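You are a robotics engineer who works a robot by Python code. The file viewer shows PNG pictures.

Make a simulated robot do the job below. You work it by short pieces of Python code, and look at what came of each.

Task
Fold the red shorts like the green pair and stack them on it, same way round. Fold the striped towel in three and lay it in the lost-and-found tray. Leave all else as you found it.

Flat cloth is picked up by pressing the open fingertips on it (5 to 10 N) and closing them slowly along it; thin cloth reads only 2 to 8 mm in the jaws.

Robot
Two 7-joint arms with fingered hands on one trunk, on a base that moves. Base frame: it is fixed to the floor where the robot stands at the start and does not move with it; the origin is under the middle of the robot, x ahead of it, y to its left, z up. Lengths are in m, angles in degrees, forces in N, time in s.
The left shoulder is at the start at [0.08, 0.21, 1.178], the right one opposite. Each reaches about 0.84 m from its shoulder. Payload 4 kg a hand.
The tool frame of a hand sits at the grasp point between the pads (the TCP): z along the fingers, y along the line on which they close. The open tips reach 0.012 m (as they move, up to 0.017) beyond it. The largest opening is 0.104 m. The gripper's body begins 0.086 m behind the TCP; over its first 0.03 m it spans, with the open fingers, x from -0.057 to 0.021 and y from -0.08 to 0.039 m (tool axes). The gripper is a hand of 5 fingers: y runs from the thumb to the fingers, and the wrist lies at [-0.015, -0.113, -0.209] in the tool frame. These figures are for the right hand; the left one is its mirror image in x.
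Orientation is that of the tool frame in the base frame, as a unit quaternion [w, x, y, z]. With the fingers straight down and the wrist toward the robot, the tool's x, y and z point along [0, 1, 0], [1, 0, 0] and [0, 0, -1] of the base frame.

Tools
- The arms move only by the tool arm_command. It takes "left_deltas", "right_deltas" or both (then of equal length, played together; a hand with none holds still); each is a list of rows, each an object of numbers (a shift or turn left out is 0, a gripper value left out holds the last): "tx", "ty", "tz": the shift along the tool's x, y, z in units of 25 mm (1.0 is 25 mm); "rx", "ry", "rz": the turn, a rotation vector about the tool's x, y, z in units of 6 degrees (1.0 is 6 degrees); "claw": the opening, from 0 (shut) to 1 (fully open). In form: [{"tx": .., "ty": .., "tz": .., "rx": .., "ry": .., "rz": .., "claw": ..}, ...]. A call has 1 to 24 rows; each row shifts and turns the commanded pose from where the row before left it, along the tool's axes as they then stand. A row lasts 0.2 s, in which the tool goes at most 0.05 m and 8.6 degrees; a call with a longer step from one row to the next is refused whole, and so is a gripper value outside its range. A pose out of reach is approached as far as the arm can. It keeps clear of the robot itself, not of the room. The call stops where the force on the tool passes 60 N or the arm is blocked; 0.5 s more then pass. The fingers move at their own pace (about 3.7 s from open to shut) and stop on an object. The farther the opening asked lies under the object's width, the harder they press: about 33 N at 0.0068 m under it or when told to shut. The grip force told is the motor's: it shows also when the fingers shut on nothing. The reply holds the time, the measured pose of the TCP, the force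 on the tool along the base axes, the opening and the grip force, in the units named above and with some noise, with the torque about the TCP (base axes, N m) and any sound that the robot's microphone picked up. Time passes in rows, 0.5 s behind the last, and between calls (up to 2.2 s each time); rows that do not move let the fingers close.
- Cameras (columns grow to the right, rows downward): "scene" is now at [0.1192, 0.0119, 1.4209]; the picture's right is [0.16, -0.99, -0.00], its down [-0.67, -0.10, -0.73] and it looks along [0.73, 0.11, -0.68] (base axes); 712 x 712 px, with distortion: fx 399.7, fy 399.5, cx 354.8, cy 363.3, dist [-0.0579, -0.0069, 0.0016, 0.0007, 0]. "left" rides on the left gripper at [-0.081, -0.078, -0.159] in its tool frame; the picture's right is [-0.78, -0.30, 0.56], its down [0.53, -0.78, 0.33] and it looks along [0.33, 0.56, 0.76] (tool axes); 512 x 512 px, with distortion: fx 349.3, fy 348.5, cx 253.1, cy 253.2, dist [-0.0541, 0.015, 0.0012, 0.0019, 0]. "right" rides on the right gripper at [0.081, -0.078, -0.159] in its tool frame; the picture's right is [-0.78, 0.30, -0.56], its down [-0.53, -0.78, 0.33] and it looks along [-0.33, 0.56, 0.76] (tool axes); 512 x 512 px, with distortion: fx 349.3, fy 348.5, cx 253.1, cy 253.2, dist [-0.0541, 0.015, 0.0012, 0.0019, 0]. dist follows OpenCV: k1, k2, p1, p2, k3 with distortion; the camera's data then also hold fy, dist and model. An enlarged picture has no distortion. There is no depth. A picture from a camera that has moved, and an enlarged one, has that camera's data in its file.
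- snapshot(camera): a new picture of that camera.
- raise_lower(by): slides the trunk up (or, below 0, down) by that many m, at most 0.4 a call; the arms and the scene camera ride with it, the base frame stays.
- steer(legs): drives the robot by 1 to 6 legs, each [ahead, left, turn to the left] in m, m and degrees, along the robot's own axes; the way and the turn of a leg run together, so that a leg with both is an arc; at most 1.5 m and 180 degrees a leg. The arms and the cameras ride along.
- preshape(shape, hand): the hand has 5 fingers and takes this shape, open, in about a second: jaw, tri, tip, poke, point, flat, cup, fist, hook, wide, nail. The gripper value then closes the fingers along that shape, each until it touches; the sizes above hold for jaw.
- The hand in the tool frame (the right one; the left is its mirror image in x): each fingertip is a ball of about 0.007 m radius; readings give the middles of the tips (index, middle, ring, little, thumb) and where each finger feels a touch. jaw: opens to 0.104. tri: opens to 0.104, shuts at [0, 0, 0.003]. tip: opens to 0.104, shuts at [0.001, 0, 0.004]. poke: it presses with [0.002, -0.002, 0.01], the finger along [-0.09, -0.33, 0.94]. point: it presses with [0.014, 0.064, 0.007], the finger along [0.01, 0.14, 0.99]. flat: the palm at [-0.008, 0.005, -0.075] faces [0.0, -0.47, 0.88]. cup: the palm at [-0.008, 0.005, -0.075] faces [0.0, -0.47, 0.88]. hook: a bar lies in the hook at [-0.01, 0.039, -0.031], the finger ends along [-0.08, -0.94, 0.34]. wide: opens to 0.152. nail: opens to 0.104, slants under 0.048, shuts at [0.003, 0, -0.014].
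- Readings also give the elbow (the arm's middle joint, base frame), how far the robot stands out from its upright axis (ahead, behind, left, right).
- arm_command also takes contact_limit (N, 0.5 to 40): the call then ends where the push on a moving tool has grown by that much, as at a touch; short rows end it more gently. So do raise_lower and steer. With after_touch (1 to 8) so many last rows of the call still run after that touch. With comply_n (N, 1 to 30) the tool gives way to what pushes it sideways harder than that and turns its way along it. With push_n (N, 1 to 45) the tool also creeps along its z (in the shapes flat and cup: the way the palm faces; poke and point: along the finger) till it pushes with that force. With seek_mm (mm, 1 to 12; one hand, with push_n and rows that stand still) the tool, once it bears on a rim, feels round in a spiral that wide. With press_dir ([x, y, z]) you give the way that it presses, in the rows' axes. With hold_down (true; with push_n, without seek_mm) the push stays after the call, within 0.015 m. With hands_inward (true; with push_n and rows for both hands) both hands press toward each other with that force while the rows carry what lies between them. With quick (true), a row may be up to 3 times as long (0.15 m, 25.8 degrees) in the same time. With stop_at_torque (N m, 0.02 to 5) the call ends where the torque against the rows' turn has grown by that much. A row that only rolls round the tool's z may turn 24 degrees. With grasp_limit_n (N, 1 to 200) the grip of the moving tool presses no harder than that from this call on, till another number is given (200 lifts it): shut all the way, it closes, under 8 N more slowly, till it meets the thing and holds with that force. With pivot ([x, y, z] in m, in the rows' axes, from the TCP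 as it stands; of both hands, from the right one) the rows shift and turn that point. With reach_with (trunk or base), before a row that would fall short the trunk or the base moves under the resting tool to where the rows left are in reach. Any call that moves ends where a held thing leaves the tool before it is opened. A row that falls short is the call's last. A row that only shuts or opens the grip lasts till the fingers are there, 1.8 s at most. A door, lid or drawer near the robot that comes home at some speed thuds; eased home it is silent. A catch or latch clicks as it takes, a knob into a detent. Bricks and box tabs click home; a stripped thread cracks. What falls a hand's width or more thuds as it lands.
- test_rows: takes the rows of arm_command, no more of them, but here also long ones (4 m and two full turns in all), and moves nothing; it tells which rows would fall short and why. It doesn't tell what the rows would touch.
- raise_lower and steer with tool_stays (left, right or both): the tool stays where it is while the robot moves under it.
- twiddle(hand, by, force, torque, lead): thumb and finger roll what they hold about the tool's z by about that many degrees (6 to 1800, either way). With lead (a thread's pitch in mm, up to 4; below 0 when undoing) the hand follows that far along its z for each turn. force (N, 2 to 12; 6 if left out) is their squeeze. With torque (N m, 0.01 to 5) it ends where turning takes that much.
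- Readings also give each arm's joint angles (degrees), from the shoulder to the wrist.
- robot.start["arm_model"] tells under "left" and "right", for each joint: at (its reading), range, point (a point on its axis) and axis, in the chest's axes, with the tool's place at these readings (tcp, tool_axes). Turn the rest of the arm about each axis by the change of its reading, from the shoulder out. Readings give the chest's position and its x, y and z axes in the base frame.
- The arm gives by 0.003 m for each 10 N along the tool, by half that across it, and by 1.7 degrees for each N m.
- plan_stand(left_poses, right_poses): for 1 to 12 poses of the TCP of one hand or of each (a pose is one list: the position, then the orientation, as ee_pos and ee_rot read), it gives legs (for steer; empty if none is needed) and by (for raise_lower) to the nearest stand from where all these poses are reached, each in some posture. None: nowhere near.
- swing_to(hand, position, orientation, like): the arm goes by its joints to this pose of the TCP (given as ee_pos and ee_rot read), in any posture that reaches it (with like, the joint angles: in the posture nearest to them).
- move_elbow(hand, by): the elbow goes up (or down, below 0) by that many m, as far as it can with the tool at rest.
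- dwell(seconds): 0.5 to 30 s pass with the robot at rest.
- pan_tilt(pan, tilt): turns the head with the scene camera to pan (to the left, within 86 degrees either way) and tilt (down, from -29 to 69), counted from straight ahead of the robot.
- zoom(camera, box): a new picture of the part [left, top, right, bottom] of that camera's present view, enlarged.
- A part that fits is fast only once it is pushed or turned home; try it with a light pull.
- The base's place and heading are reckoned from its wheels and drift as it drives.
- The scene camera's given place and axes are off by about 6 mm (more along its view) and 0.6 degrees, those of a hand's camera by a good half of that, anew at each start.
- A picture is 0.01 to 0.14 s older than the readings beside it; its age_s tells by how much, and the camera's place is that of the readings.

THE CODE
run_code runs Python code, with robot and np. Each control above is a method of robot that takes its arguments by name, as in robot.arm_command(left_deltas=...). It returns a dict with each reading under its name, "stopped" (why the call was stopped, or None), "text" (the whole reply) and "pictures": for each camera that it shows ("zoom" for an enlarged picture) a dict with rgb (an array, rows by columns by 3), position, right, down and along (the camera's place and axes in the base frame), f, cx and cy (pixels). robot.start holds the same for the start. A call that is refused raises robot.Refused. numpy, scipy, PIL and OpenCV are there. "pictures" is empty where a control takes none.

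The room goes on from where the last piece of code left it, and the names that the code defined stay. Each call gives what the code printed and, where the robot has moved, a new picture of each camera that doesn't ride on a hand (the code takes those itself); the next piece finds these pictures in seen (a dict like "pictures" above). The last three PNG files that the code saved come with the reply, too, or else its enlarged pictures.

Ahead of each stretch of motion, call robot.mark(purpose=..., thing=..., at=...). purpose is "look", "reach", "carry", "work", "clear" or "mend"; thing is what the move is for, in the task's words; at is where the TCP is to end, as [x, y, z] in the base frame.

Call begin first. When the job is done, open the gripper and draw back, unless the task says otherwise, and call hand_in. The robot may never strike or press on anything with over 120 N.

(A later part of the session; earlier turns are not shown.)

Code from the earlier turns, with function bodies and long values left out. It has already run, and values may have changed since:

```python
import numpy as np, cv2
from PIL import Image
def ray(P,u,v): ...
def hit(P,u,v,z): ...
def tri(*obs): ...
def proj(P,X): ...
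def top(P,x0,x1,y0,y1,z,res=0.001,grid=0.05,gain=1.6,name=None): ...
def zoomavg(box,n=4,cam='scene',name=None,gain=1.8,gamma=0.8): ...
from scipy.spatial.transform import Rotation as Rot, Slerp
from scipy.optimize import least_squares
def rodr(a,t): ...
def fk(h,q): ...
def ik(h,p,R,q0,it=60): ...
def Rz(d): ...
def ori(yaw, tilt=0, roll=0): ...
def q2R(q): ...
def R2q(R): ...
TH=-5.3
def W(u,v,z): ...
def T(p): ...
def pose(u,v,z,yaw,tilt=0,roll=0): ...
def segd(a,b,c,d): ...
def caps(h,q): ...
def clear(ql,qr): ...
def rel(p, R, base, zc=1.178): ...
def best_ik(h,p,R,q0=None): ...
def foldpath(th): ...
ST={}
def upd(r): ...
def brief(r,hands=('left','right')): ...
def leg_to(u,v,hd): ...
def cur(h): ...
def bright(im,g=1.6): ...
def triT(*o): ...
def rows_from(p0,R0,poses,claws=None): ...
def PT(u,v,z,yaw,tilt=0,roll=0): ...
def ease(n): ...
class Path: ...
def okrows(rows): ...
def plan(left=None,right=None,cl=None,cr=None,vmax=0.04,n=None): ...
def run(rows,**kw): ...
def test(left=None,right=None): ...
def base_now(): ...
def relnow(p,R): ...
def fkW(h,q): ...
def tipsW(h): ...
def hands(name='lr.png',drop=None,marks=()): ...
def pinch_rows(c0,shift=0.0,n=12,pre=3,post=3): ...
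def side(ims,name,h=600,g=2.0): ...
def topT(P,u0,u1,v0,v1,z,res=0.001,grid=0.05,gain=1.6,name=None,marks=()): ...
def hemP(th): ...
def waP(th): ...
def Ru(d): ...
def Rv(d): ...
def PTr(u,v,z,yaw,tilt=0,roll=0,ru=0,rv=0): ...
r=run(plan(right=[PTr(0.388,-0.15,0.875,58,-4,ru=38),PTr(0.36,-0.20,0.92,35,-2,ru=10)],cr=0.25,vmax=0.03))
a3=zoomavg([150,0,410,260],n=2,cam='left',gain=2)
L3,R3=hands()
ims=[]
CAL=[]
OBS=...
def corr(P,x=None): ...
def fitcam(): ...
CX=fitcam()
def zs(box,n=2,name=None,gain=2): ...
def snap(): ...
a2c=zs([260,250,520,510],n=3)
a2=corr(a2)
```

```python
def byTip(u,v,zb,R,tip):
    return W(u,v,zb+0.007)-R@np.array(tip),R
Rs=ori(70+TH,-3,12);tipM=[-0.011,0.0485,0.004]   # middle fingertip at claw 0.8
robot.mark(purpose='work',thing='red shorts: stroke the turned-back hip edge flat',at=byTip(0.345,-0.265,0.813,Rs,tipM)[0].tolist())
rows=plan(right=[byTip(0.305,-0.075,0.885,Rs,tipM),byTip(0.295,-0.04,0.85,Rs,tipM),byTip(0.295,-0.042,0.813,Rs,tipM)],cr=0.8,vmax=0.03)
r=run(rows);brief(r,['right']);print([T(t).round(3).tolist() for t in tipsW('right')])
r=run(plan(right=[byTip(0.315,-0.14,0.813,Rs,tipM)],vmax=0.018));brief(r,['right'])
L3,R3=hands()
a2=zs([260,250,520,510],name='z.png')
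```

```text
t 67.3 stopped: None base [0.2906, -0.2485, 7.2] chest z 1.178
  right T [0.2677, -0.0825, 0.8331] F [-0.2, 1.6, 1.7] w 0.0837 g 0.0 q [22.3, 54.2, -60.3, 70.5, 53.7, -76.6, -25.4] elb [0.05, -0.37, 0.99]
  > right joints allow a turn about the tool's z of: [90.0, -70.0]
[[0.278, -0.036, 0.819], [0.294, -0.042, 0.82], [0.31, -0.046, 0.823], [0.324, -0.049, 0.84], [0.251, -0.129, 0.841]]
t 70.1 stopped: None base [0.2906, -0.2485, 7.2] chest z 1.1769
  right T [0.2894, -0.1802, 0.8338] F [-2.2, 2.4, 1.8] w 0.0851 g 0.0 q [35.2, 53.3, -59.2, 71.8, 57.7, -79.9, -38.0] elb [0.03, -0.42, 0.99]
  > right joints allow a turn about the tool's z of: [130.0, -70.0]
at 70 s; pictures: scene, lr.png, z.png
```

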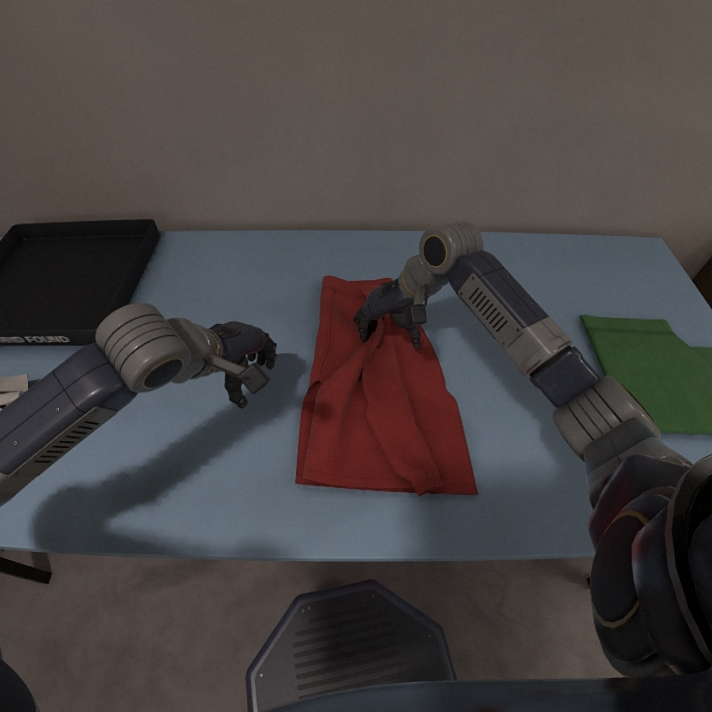

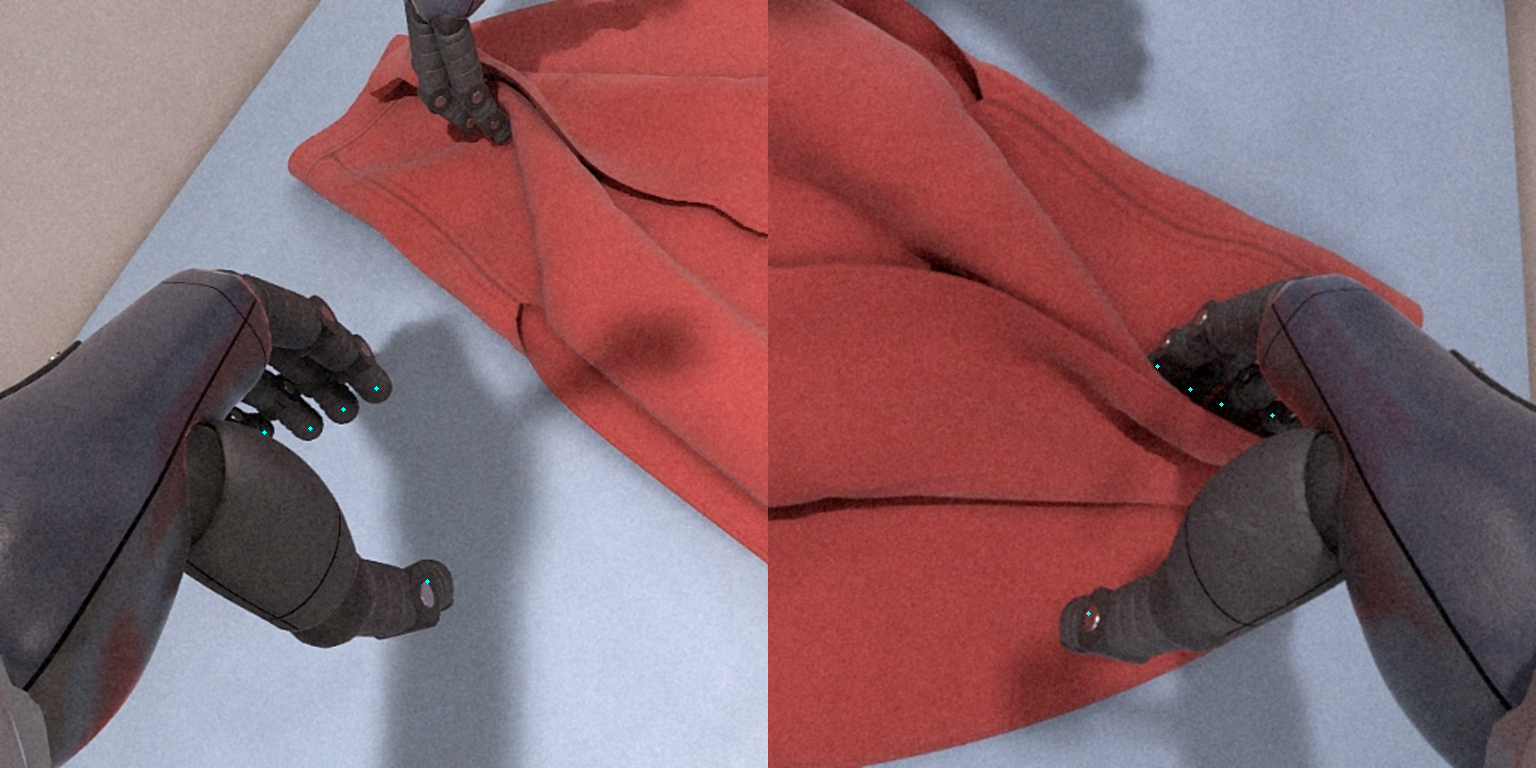

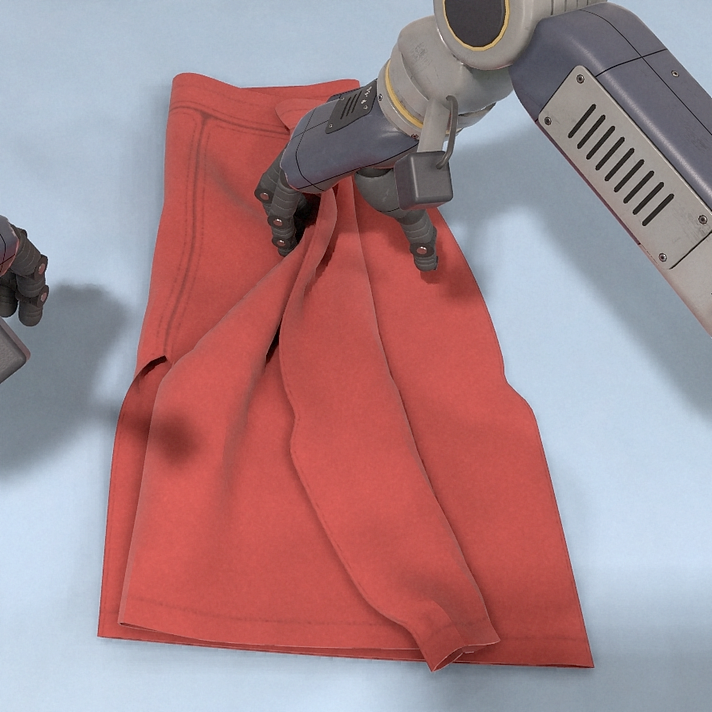

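```python
robot.mark(purpose='mend',thing='red shorts: take the end of the waistband',at=W(0.41,-0.11,0.88).tolist())
rows=plan(right=[byTip(0.308,-0.115,0.83,Rs,tipM),byTip(0.315,-0.10,0.885,Rs,tipM),PT(0.37,-0.135,0.915,55,-5,6)],cr=0.6,vmax=0.025)
r=run(rows);brief(r,['right'])
L3,R3=hands()
a2=zs([260,250,520,510],name='z.png')
```

```text
t 72.4 stopped: None base [0.2906, -0.2485, 7.2] chest z 1.1772
  right T [0.3699, -0.1355, 0.9146] F [-1.0, 1.9, -0.7] w 0.0616 g 0.2 q [23.6, 65.3, -51.8, 60.1, 54.9, -75.4, -22.8] elb [0.08, -0.38, 1.04]
  > right joints allow a turn about the tool's z of: [130.0, -50.0]
at 72 s; pictures: scene, lr.png, z.png
```

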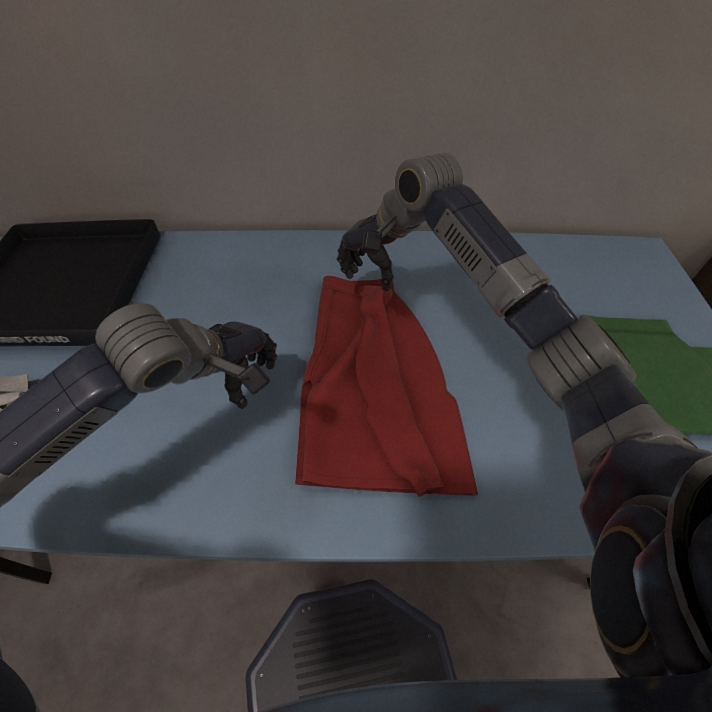

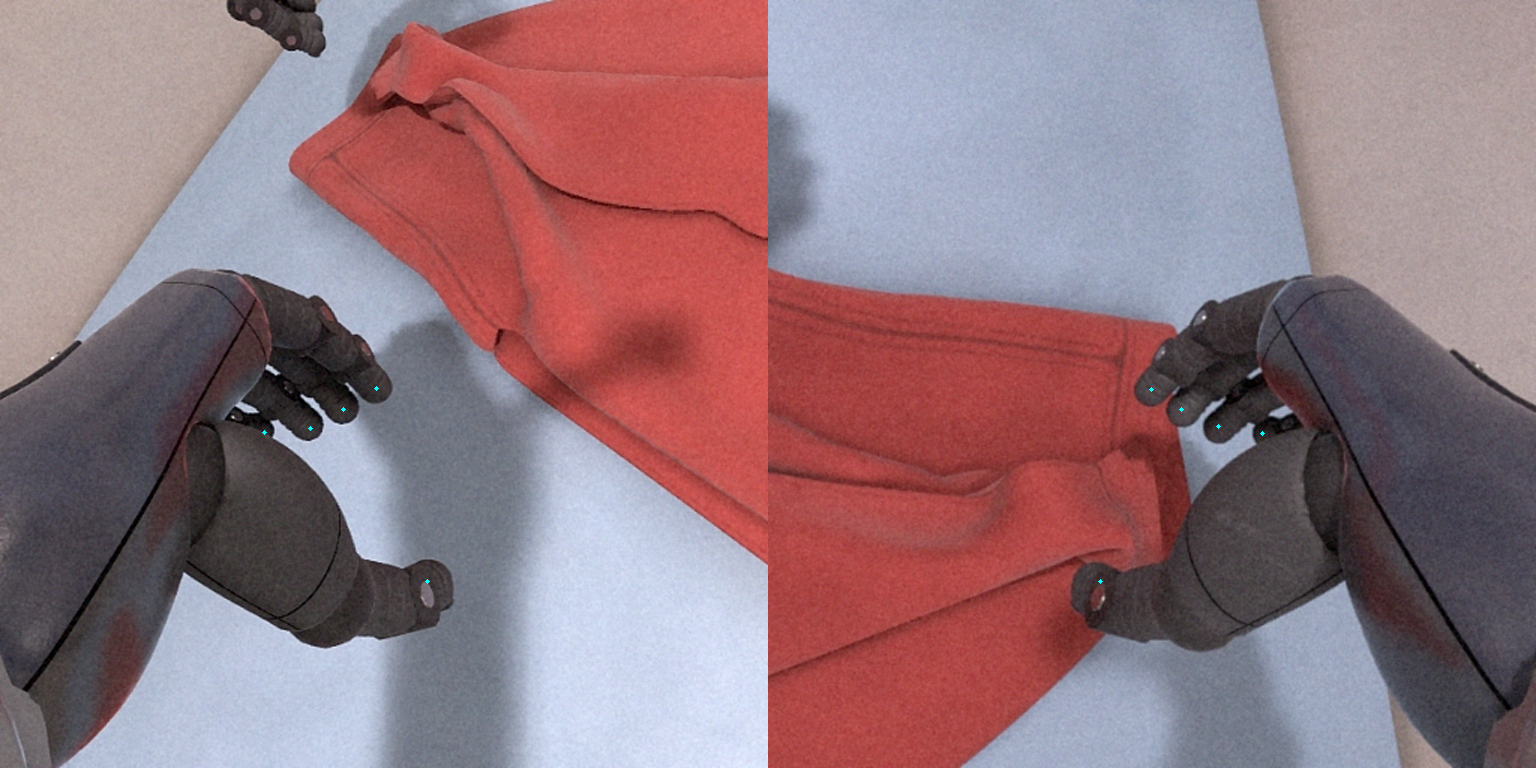

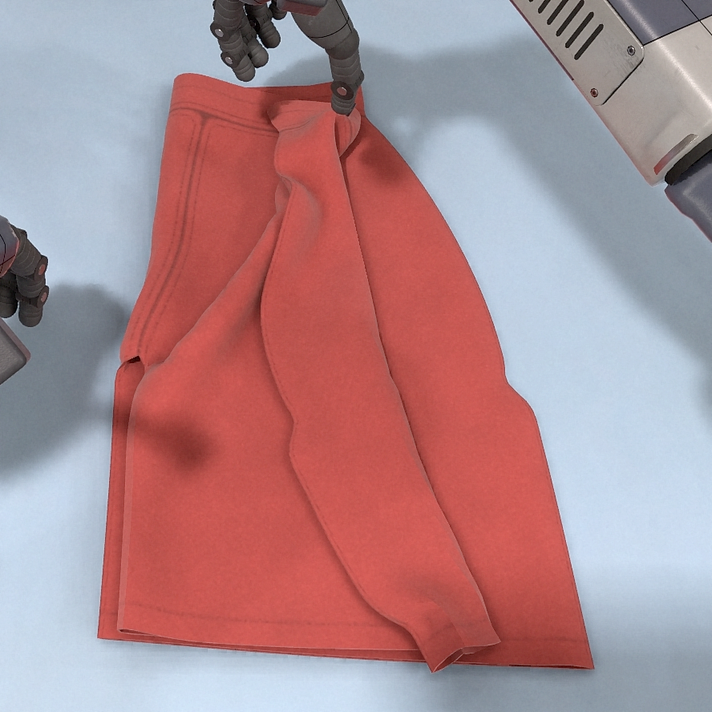

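```python
b1=zs([345,270,405,330],n=3)
b2=zoomavg([230,0,330,100],n=4,cam='left')
b3=zoomavg([170,270,300,400],n=4,cam='right')
def side512(Zs,name,g=1.8,S=600):
    ims=[]
    for Z in Zs:
        Z['disp']=S/Z['rgb'].shape[0];ims.append(cv2.resize(bright(Z['rgb'],g),(S,S),interpolation=cv2.INTER_CUBIC))
    Image.fromarray(np.hstack(ims)).save(name)
def ob(Z,u,v,S=600):return (Z,(u%S)/Z['disp'],v/Z['disp'])
side512([b1,b2,b3],'z.png')
```

```text
at 72 s; pictures: z.png
```

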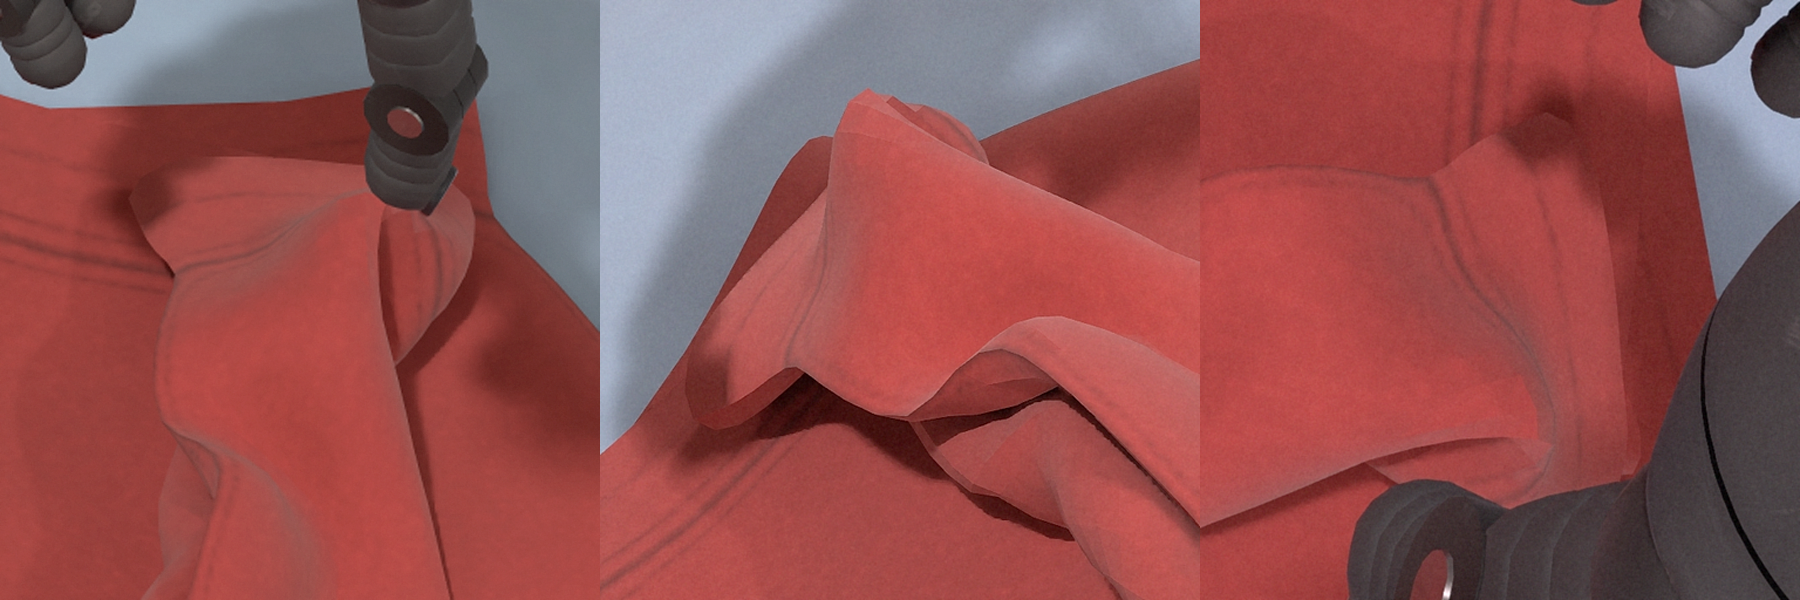

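```python
print('seam at edge',triT(ob(b1,176,275),ob(b2,790,367),ob(b3,1433,180)))
print('seam at edge (hands only)',triT(ob(b2,790,367),ob(b3,1433,180)))
print('band tip',triT(ob(b1,131,192),ob(b2,690,405),ob(b3,1550,112)))
print('edge dip',triT(ob(b1,163,425),ob(b2,905,417)))
print('ridge top',triT(ob(b2,868,92),ob(b3,1552,445)))
```

```text
seam at edge ([0.3975, -0.1287, 0.8391], [0.0014, 0.0013, 0.0009])
seam at edge (hands only) ([0.3984, -0.1296, 0.8385], [0.0009, 0.0009])
band tip ([0.4285, -0.1189, 0.8324], [0.0008, 0.0009, 0.0006])
edge dip ([0.349, -0.1245, 0.8456], [0.0001, 0.0001])
ridge top ([0.4053, -0.1732, 0.8551], [0.0004, 0.0004])
at 72 s; pictures: none, as the robot has not moved
```

```python
tipI=np.array([0.006,0.028,0.0035])
b=base_now();print(b)
for du in (0,0.03):
  for yaw in (60,75):
    for roll in (30,42):
        out=[]
        for tilt in (0,-10,-20,-30):
            Rr=ori(yaw+TH,tilt,roll);p,_=byTip(0.378,-0.122,0.819,Rr,tipI)
            q,e=ik('right',*rel(p,Rr,(b[0]+du,b[1],b[2])),ST['right_joint angles'],it=80)
            out.append((tilt,round(float(e),3),int(q[3]),int(q[5])))
        print(du,yaw,roll,out)
c1=zs([385,445,455,515],n=3,name='z.png')
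```

```text
(np.float64(-0.29992825815928464), np.float64(-0.12724857546368634), 12.5)
0 60 30 [(0, 0.002, 5, -76), (-10, 0.0, 26, -77), (-20, 0.0, 39, -76), (-30, 0.0, 49, -74)]
0 60 42 [(0, 0.049, 5, -80), (-10, 0.022, 5, -78), (-20, 0.0, 12, -78), (-30, 0.0, 30, -78)]
0 75 30 [(0, 0.01, 5, -77), (-10, 0.0, 26, -76), (-20, 0.0, 42, -74), (-30, 0.0, 54, -70)]
0 75 42 [(0, 0.046, 5, -79), (-10, 0.011, 5, -77), (-20, 0.0, 25, -77), (-30, 0.0, 41, -76)]
0.03 60 30 [(0, 0.0, 29, -82), (-10, 0.0, 41, -81), (-20, 0.0, 51, -80), (-30, 0.0, 59, -78)]
0.03 60 42 [(0, 0.016, 5, -83), (-10, 0.0, 15, -84), (-20, 0.0, 32, -84), (-30, 0.0, 43, -83)]
0.03 75 30 [(0, 0.0, 24, -82), (-10, 0.0, 41, -80), (-20, 0.0, 53, -77), (-30, 0.0, 63, -74)]
0.03 75 42 [(0, 0.012, 5, -83), (-10, 0.0, 23, -83), (-20, 0.0, 40, -82), (-30, 0.0, 52, -80)]
at 72 s; pictures: z.png
```

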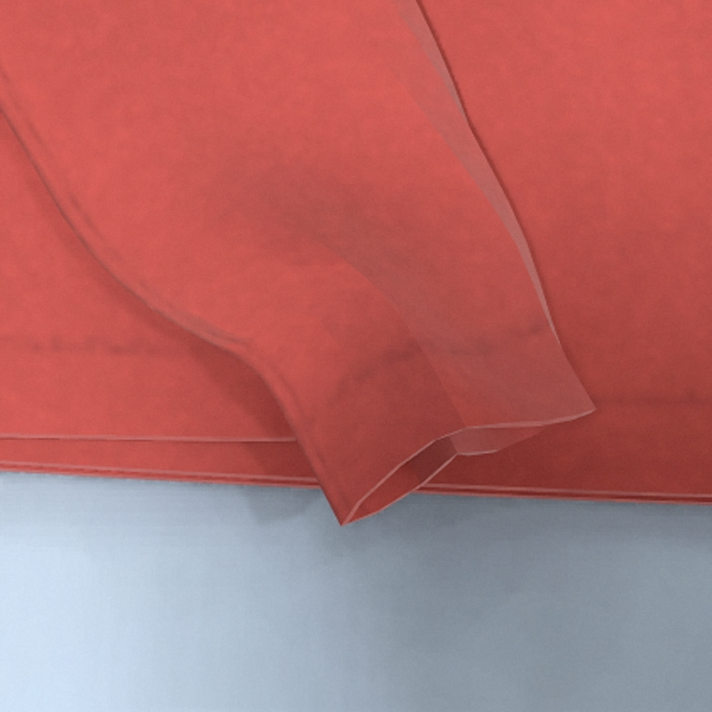

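```python
Rr=ori(70+TH,-14,35);tipI=np.array([0.006,0.0305,0.0035])
Rl=ori(-62+TH,0,-32);tipT=np.array([0,-0.031,0.0033])
right=[byTip(0.376,-0.082,0.868,Rr,tipI),byTip(0.376,-0.092,0.821,Rr,tipI)]
left=[PT(0.08,-0.06,0.91,-40,0,-12),byTip(0.0,-0.165,0.85,Rl,tipT)]
rows=plan(left=left,right=right,cl=0.45,cr=0.45,vmax=0.03)
print(robot.test_rows(**rows)['text'])
ql,e1=ik('left',*relnow(*left[-1]),ST['left_joint angles']);qr,e2=ik('right',*relnow(*right[-1]),ST['right_joint angles']);print(clear(ql,qr),T(fkW('left',ql)[2][3]),T(fkW('left',ql)[2][5]))
robot.mark(purpose='mend',thing='red shorts: take both corners of the top half by their edge',at=right[-1][0].tolist())
r=run(rows);brief(r);print([T(t).round(3).tolist() for t in tipsW('right')])
L3,R3=hands()
```

```text
every row is in reach
left fingertips at the last pose, as now bent (base frame): [[0.604, -0.371, 0.892], [0.619, -0.364, 0.892], [0.635, -0.357, 0.895], [0.646, -0.347, 0.907], [0.584, -0.307, 0.852]]
right fingertips at the last pose, as now bent (base frame): [[0.97, -0.271, 0.823], [0.986, -0.276, 0.827], [1.001, -0.277, 0.833], [1.016, -0.273, 0.844], [0.948, -0.329, 0.87]]
(np.float64(0.12058997283951733), np.float64(0.020710453909453475)) [-0.17663156  0.28239644  0.9537689 ] [-0.0723727   0.00315958  0.99366737]
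t 75.2 stopped: None base [0.2906, -0.2485, 7.2] chest z 1.1769
  left T [0.0117, -0.1866, 0.8751] F [-0.6, -1.7, -0.8] w 0.0473 g 0.0 q [46.9, 41.1, -117.5, 116.5, 21.8, -25.3, 14.7] elb [-0.18, 0.28, 0.96]
  right T [0.3738, -0.1148, 0.8494] F [-1.6, -0.6, 1.5] w 0.047 g 0.0 q [-1.0, 75.2, -62.5, 23.8, 51.6, -78.2, -42.9] elb [0.11, -0.26, 1.09]
  > left joints allow a turn about the tool's z of: [90.0, -210.0]
  > right joints allow a turn about the tool's z of: [100.0, -10.0]
[[0.376, -0.093, 0.828], [0.394, -0.097, 0.831], [0.408, -0.097, 0.837], [0.422, -0.09, 0.85], [0.366, -0.14, 0.865]]
at 75 s; pictures: scene, lr.png
```

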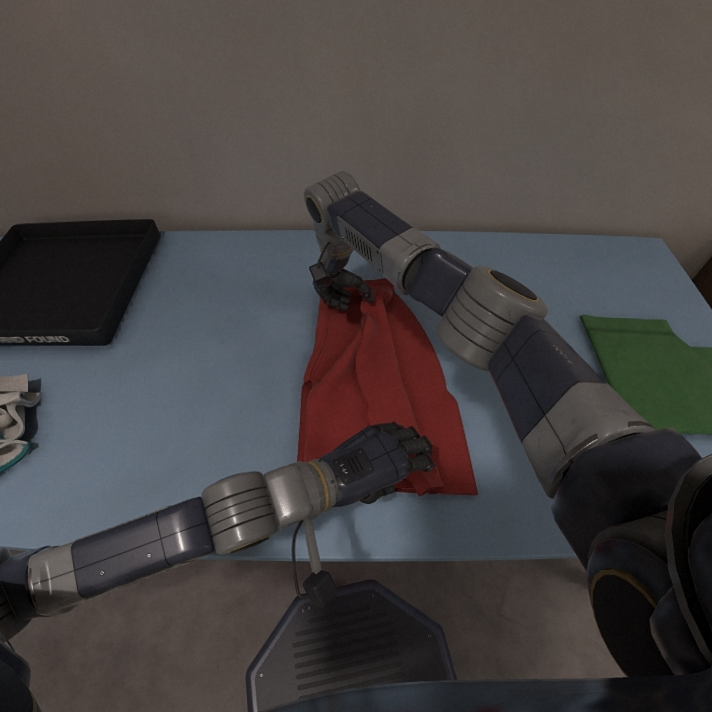

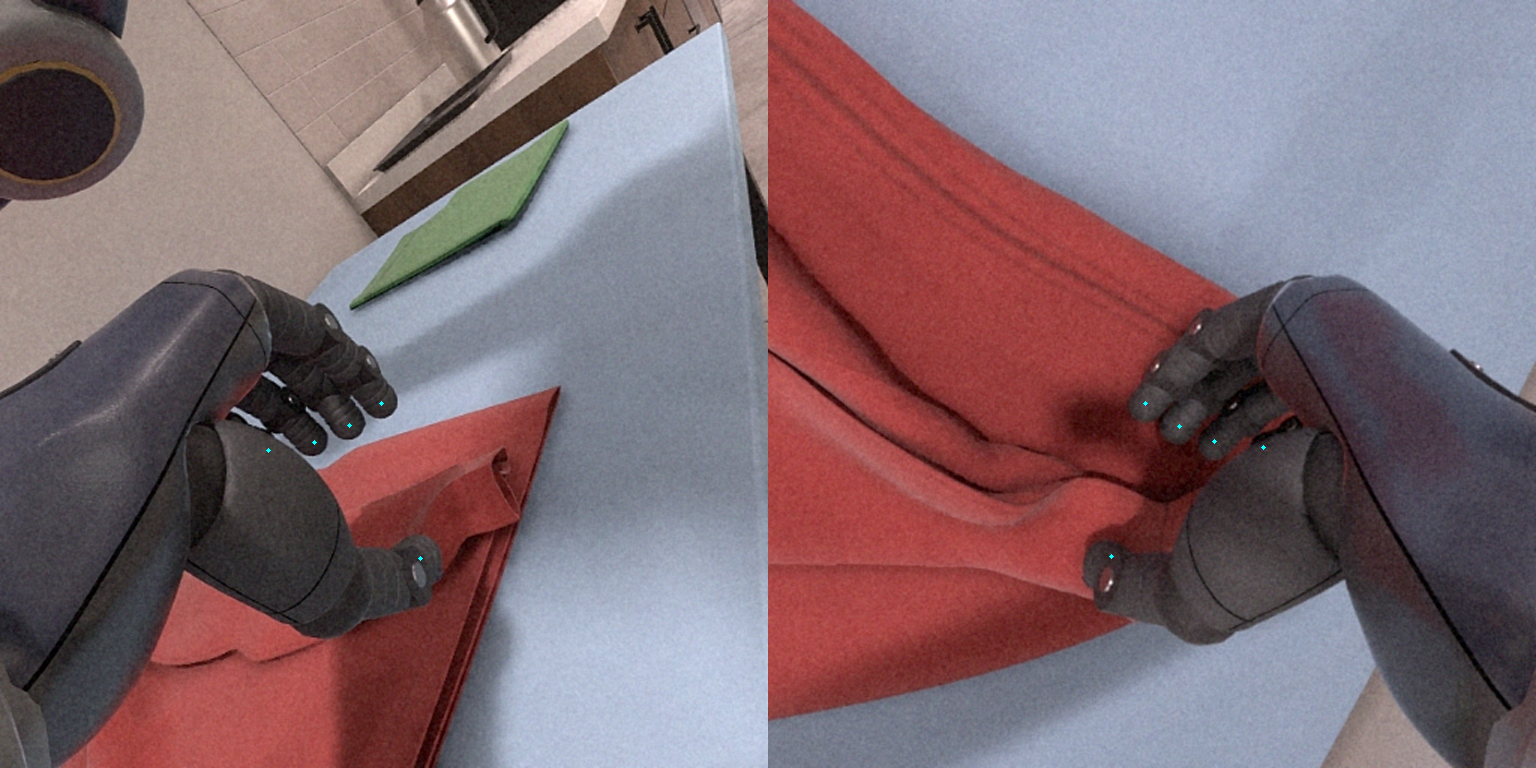

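```python
b1=zs([315,260,395,340],n=3)
b2=zoomavg([270,270,380,380],n=4,cam='left')
b3=zoomavg([170,240,320,390],n=4,cam='right')
side512([b1,b2,b3],'z.png',g=2.0)
c1['disp']=1
print(triT((c1,343,525),(L3,521/1.5,519/1.5)),triT((c1,250,348),(L3,468/1.5,538/1.5)),triT((c1,594,409),(L3,505/1.5,448/1.5)))
```

```text
([0.0027, -0.2124, 0.8107], [0.001, 0.001]) ([0.0279, -0.2014, 0.8125], [0.0027, 0.0027]) ([0.0185, -0.2506, 0.8172], [0.0009, 0.0009])
at 75 s; pictures: z.png
```

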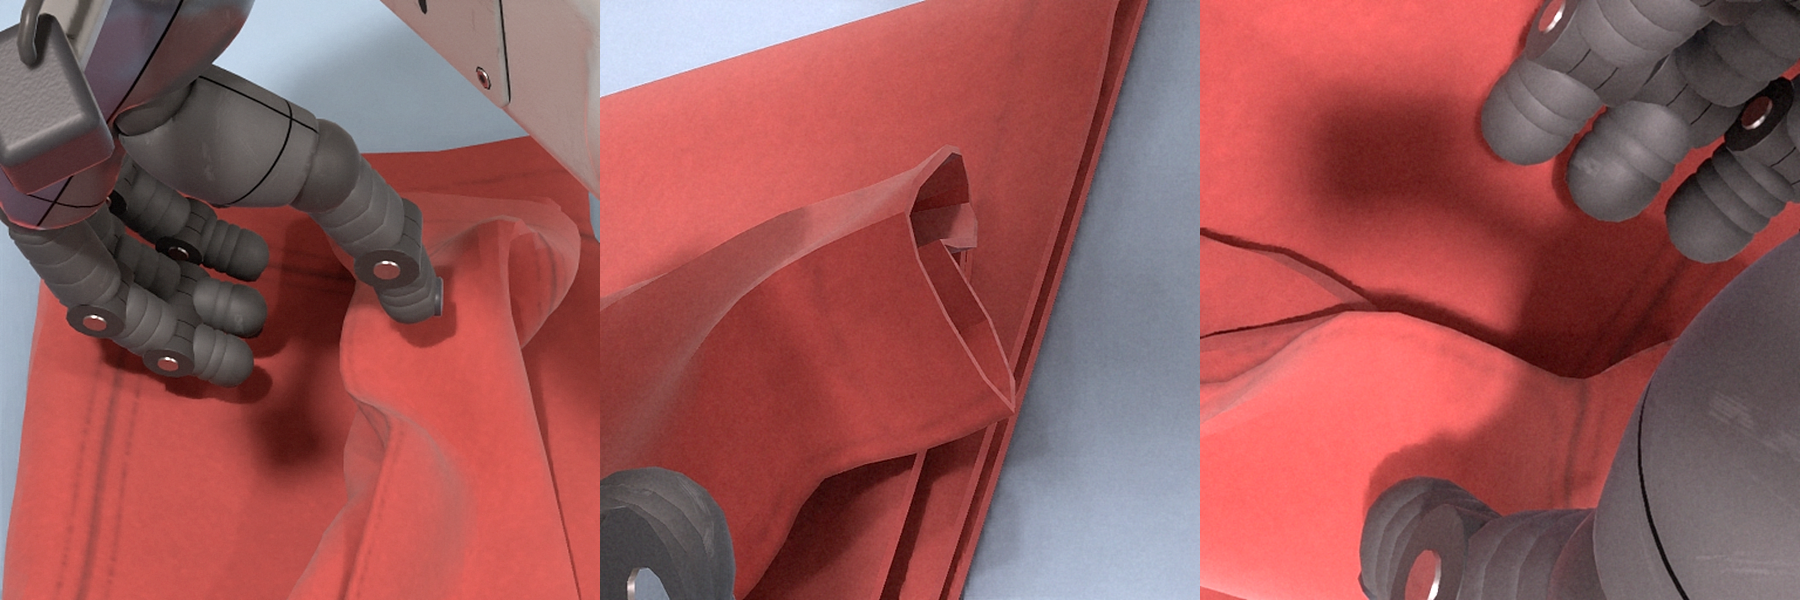

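```python
Rl=ori(-64+TH,0,-20);tipT=np.array([0,-0.0245,0.0033])
right=[byTip(0.383,-0.131,0.8205,Rr,tipI)]
left=[byTip(0.005,-0.186,0.825,Rl,tipT),byTip(0.007,-0.193,0.8075,Rl,tipT)]
r=run(plan(left=left,right=right,cl=0.33,cr=0.45,vmax=0.01));brief(r)
print([T(t).round(3).tolist() for t in tipsW('left')]);print([T(t).round(3).tolist() for t in tipsW('right')])
b1=zs([325,260,405,340],n=2)
b2=zoomavg([210,240,350,380],n=3,cam='left')
b3=zoomavg([170,240,320,390],n=3,cam='right')
side512([b1,b2,b3],'z.png',g=2.0)
```

```text
t 77.9 stopped: None base [0.2906, -0.2485, 7.2] chest z 1.1769
  left T [0.0171, -0.2123, 0.8261] F [-1.3, -1.8, -1.4] w 0.0327 g 0.1 q [28.0, 41.1, -106.4, 107.4, 25.9, -36.8, 15.2] elb [-0.12, 0.24, 0.96]
  right T [0.38, -0.1538, 0.8495] F [-0.8, 1.0, -1.8] w 0.047 g 0.1 q [5.4, 73.4, -62.4, 30.0, 50.5, -79.5, -44.6] elb [0.11, -0.29, 1.08]
  > left joints allow a turn about the tool's z of: [30.0, -80.0]
  > right joints allow a turn about the tool's z of: [110.0, -10.0]
[[0.022, -0.236, 0.83], [0.038, -0.229, 0.83], [0.052, -0.222, 0.834], [0.065, -0.213, 0.846], [0.007, -0.192, 0.815]]
[[0.382, -0.132, 0.828], [0.4, -0.136, 0.831], [0.415, -0.136, 0.837], [0.428, -0.129, 0.85], [0.373, -0.179, 0.865]]
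at 78 s; pictures: scene, z.png
```

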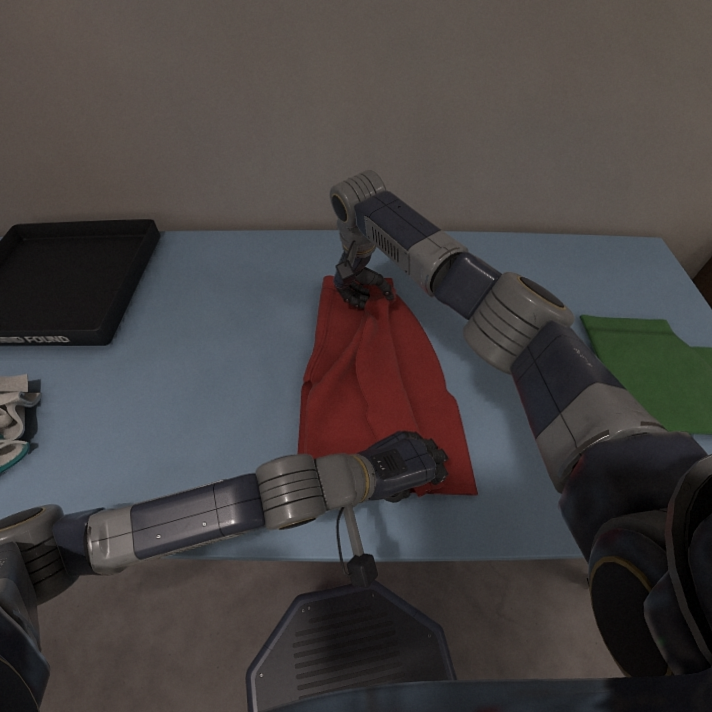

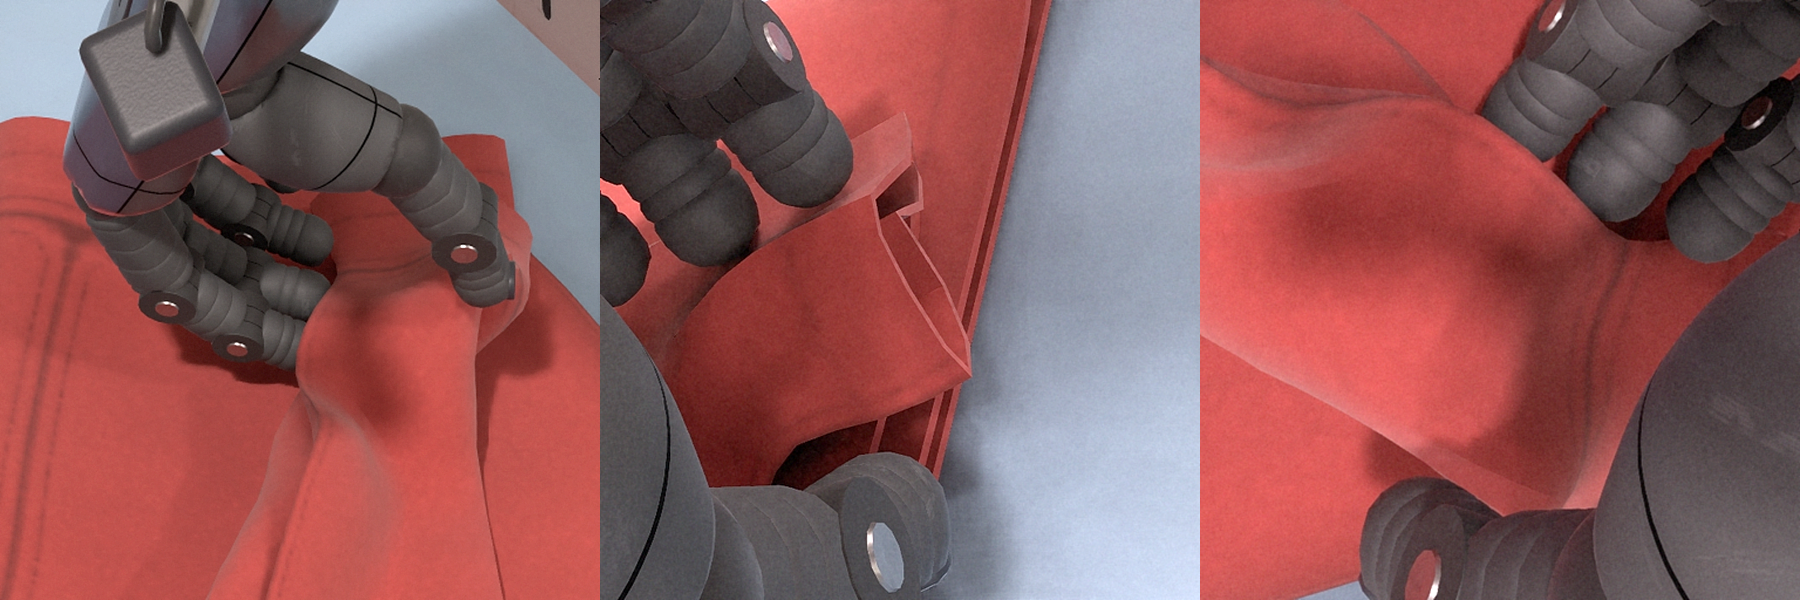

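```python
cs=np.array([0.33,0.28,0.22,0.16,0.11,0.06,0.0,0.0,0.0])
yl=Rl[:,1].copy();yh=np.array([yl[0],yl[1],0]);yh/=np.linalg.norm(yh)
th0=tipsW('left')[4];adv=np.array([0.005,0.011,0.017,0.022,0.026,0.029,0.032,0.032,0.032]);rise=np.array([0,-0.0003,-0.0003,0,0.001,0.003,0.005,0.005,0.005])
posesL=[(th0+yh*a_+[0,0,h_]-Rl@np.array([0,-(0.0075+c*0.052),0.0033]),Rl) for a_,h_,c in zip(adv,rise,cs)]
pR,RR_=cur('right');cr_=np.array([0.40,0.34,0.28,0.22,0.16,0.10,0.04,0.0,0.0])
posesR=[(pR+np.array([0,0,0.004])*min(1,(i+1)/5),RR_) for i in range(9)]
r=upd(robot.arm_command(left_deltas=rows_from(*cur('left'),posesL,cs),right_deltas=rows_from(*cur('right'),posesR,cr_)));brief(r)
if r['stopped']: r=upd(robot.arm_command(left_deltas=[dict(claw=0.0)],right_deltas=[dict(claw=0.0)]));brief(r)
print(r['left_fingertips'],r['right_fingertips'])
b1=zs([325,260,405,340],n=2)
b2=zoomavg([210,240,350,380],n=3,cam='left')
b3=zoomavg([170,240,320,390],n=3,cam='right')
side512([b1,b2,b3],'z.png',g=2.0)
```

```text
t 80.8 stopped: None base [0.2906, -0.2485, 7.2] chest z 1.1769
  left T [0.0244, -0.2258, 0.8258] F [-1.5, -1.6, -2.3] w 0.0038 g 33.0 q [23.2, 40.3, -102.4, 104.9, 26.0, -37.8, 15.9] elb [-0.12, 0.23, 0.95]
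  right T [0.3801, -0.1543, 0.8532] F [0.2, -0.1, -2.5] w 0.0003 g 32.7 q [5.6, 73.7, -62.2, 30.4, 50.5, -80.1, -44.5] elb [0.11, -0.3, 1.08]
  > left_mean force: [-1.46, -1.56, -1.93]
  > right_mean force: [0.13, -0.13, -2.36]
  > left joints allow a turn about the tool's z of: [30.0, -120.0]
  > right joints allow a turn about the tool's z of: [110.0, -10.0]
[[-0.0062, 0.0123, 0.0055], [0.0102, 0.0086, 0.0031], [0.0278, 0.0052, 0.0009], [0.0425, 0.0071, -0.0118], [-0.0014, 0.0024, -0.0016]] [[0.007, 0.0098, 0.0042], [-0.0116, 0.0036, 0.0012], [-0.0267, 0.0021, 0.001], [-0.0431, 0.0038, -0.0116], [0.001, 0.0017, -0.0008]]
at 81 s; pictures: scene, z.png
```

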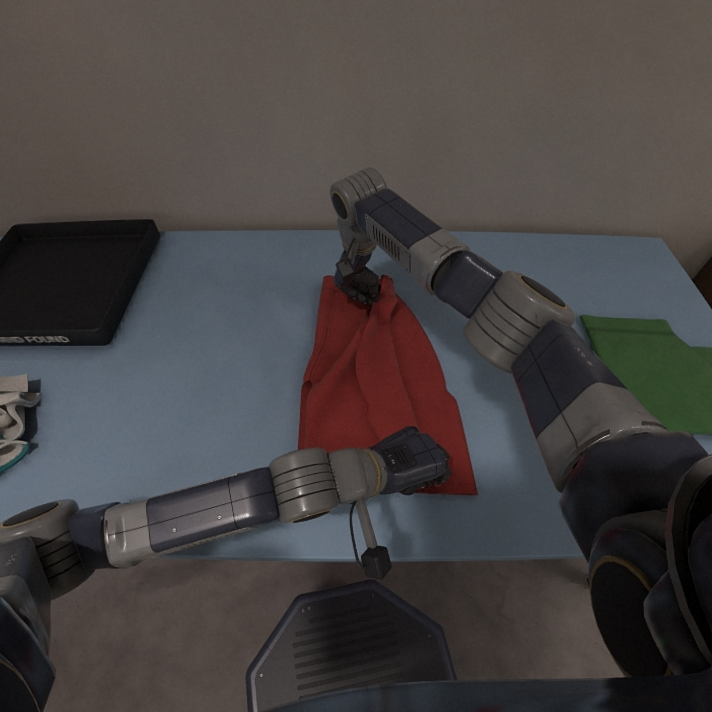

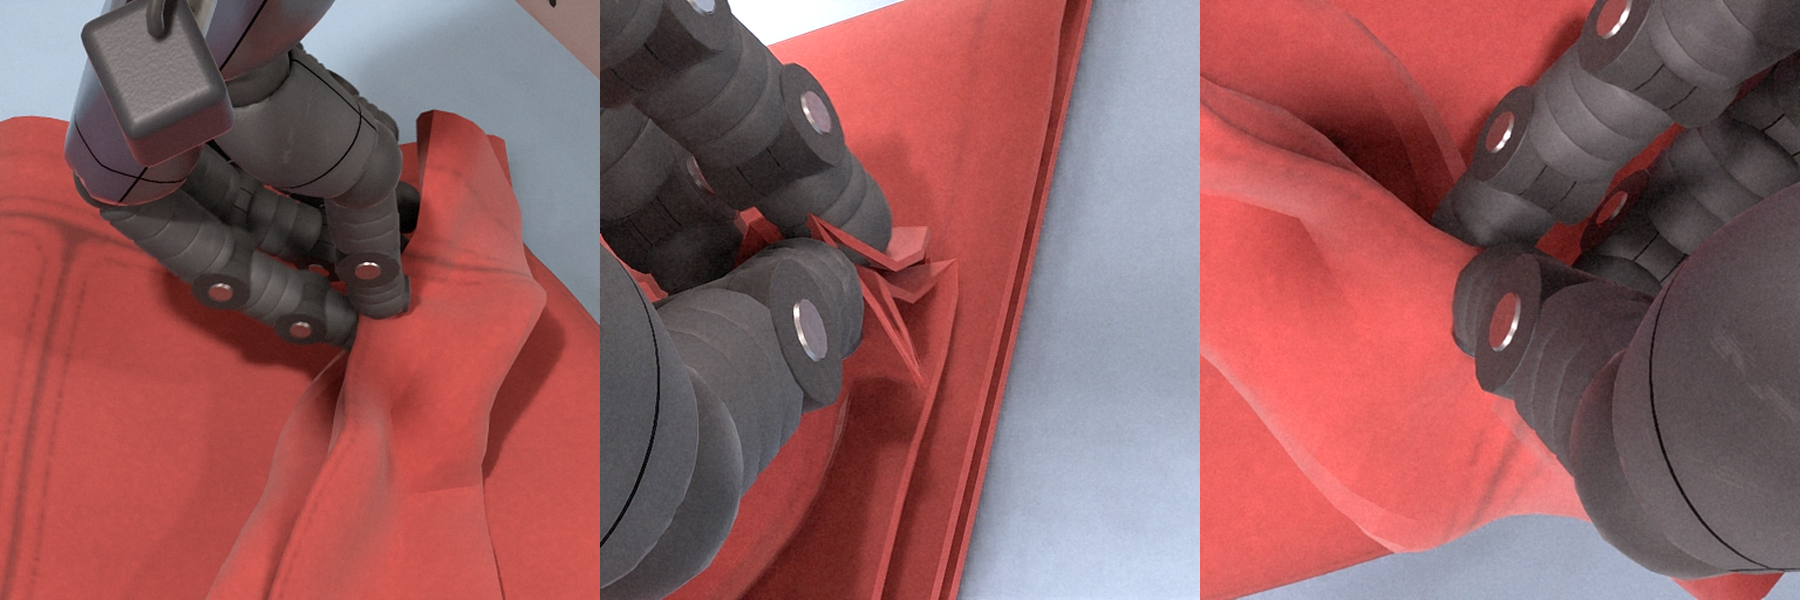

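```python
topT(a2,-0.06,0.54,-0.36,0.08,0.806,res=0.0008,gain=2,name='t.png')
robot.mark(purpose='mend',thing='red shorts: raise the top half and lay it down anew',at=W(0.385,-0.02,0.99).tolist())
left=[PT(0.028,-0.215,0.87,-63,0,-15),PT(0.03,-0.17,0.945,-62,0,-8)]
right=[PT(0.381,-0.145,0.885,70,-12,26),PT(0.383,-0.12,0.925,70,-10,14)]
r=run(plan(left=left,right=right,cl=0,cr=0,vmax=0.02));brief(r)
print(np.round(clear(r['left_joint angles'],r['right_joint angles']),3))
L3,R3=hands()
```

```text
t 83.7 stopped: None base [0.2906, -0.2485, 7.2] chest z 1.1774
  left T [0.0297, -0.1697, 0.9449] F [0.7, -3.2, -2.3] w 0.0003 g 33.1 q [16.8, 61.9, -82.5, 117.4, 51.3, -66.1, 21.2] elb [-0.04, 0.24, 1.03]
  right T [0.3826, -0.1202, 0.9253] F [-1.4, -2.3, -1.3] w 0.0 g 32.8 q [15.9, 73.3, -54.2, 47.3, 59.8, -78.6, -40.6] elb [0.11, -0.35, 1.08]
  > left joints allow a turn about the tool's z of: [200.0, -120.0]
  > right joints allow a turn about the tool's z of: [130.0, -30.0]
[0.105 0.053]
at 84 s; pictures: scene, t.png, lr.png
```

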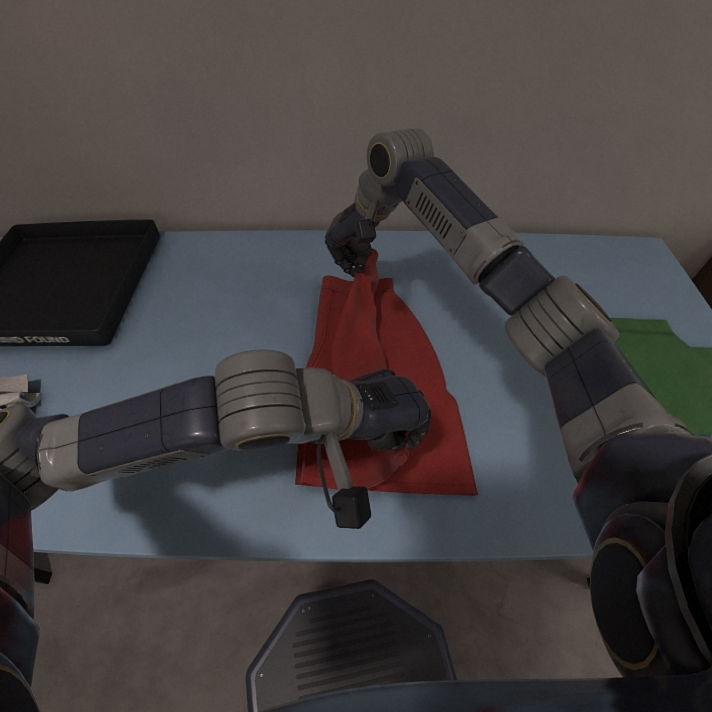

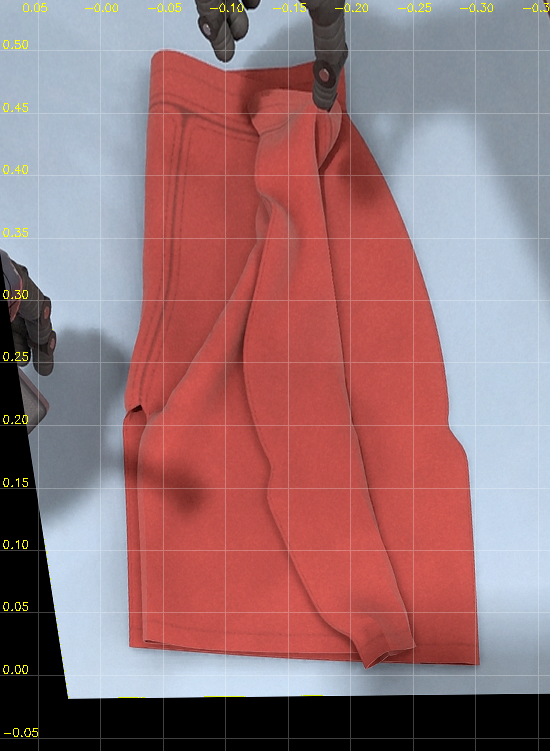

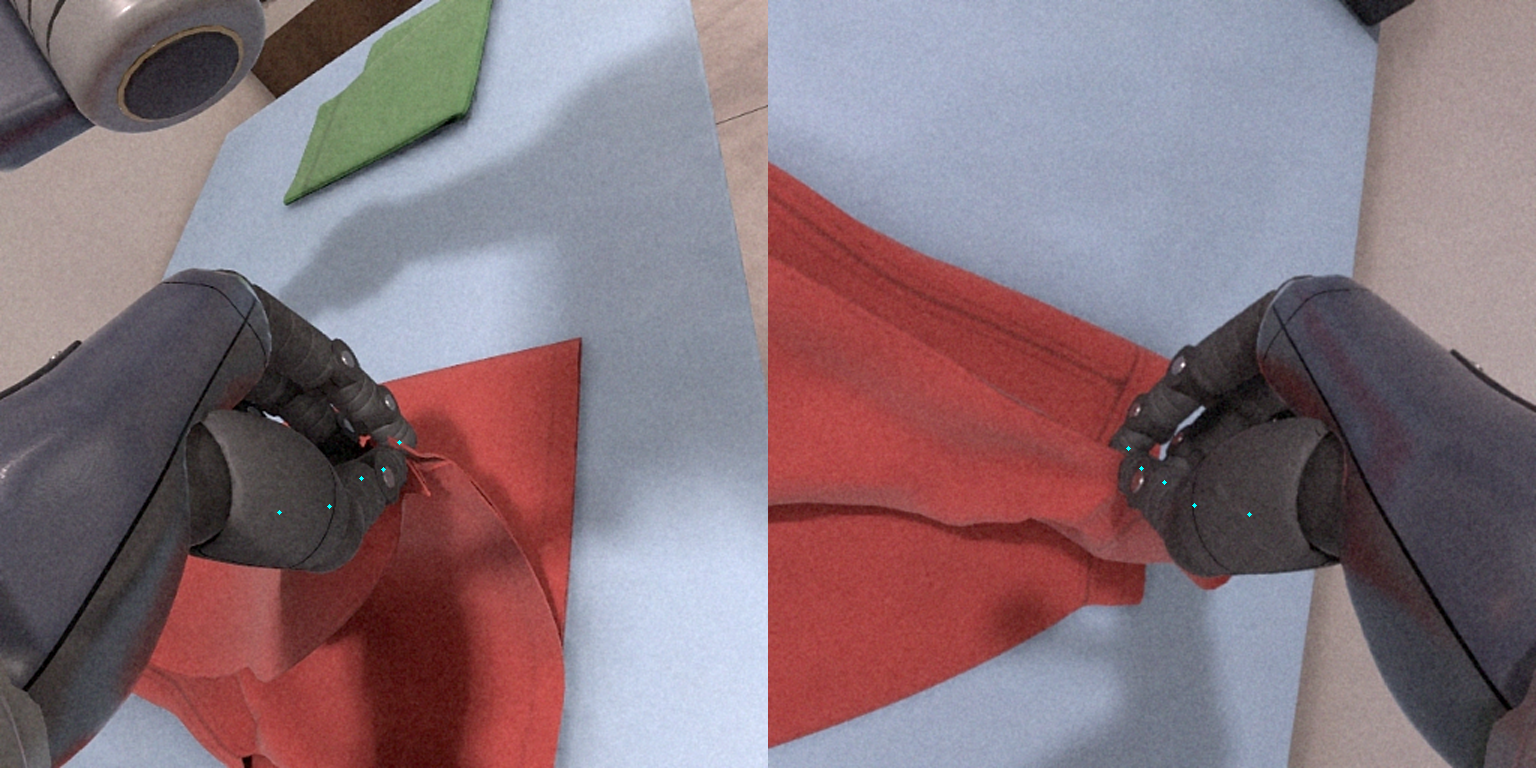

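```python
left=[PT(0.034,-0.09,1.02,-61,0,-3),PT(0.038,0.0,1.065,-60,0,0)]
right=[PT(0.39,-0.07,0.97,70,-10,6),PT(0.398,0.0,1.005,70,-10,0)]
rows=plan(left=left,right=right,cl=0,cr=0,vmax=0.022)
print(robot.test_rows(**rows)['text'][:200])
r=run(rows);brief(r)
L3,R3=hands()
a2=zs([200,210,500,510],name='z.png')
```

```text
every row is in reach
left fingertips at the last pose, as now bent (base frame): [[0.637, -0.168, 1.059], [0.652, -0.154, 1.061], [0.665, -0.143, 1.065], [0.679, -0.139, 1.077], [0.638, -0.155, 1.066
t 86.9 stopped: None base [0.2906, -0.2485, 7.2] chest z 1.1774
  left T [0.0376, 0.0003, 1.0647] F [0.5, -3.7, -1.6] w 0.0 g 33.4 q [38.9, 77.7, -56.2, 118.6, 91.5, -88.5, 4.5] elb [-0.1, 0.34, 1.1]
  right T [0.3984, 0.0007, 1.0046] F [0.5, 0.2, -2.3] w 0.0 g 33.6 q [3.3, 81.1, -46.8, 37.2, 62.0, -70.9, -37.3] elb [0.12, -0.28, 1.12]
  > left joints allow a turn about the tool's z of: [130.0, -100.0]
  > right joints allow a turn about the tool's z of: [110.0, -20.0]
at 88 s; pictures: scene, lr.png, z.png
```

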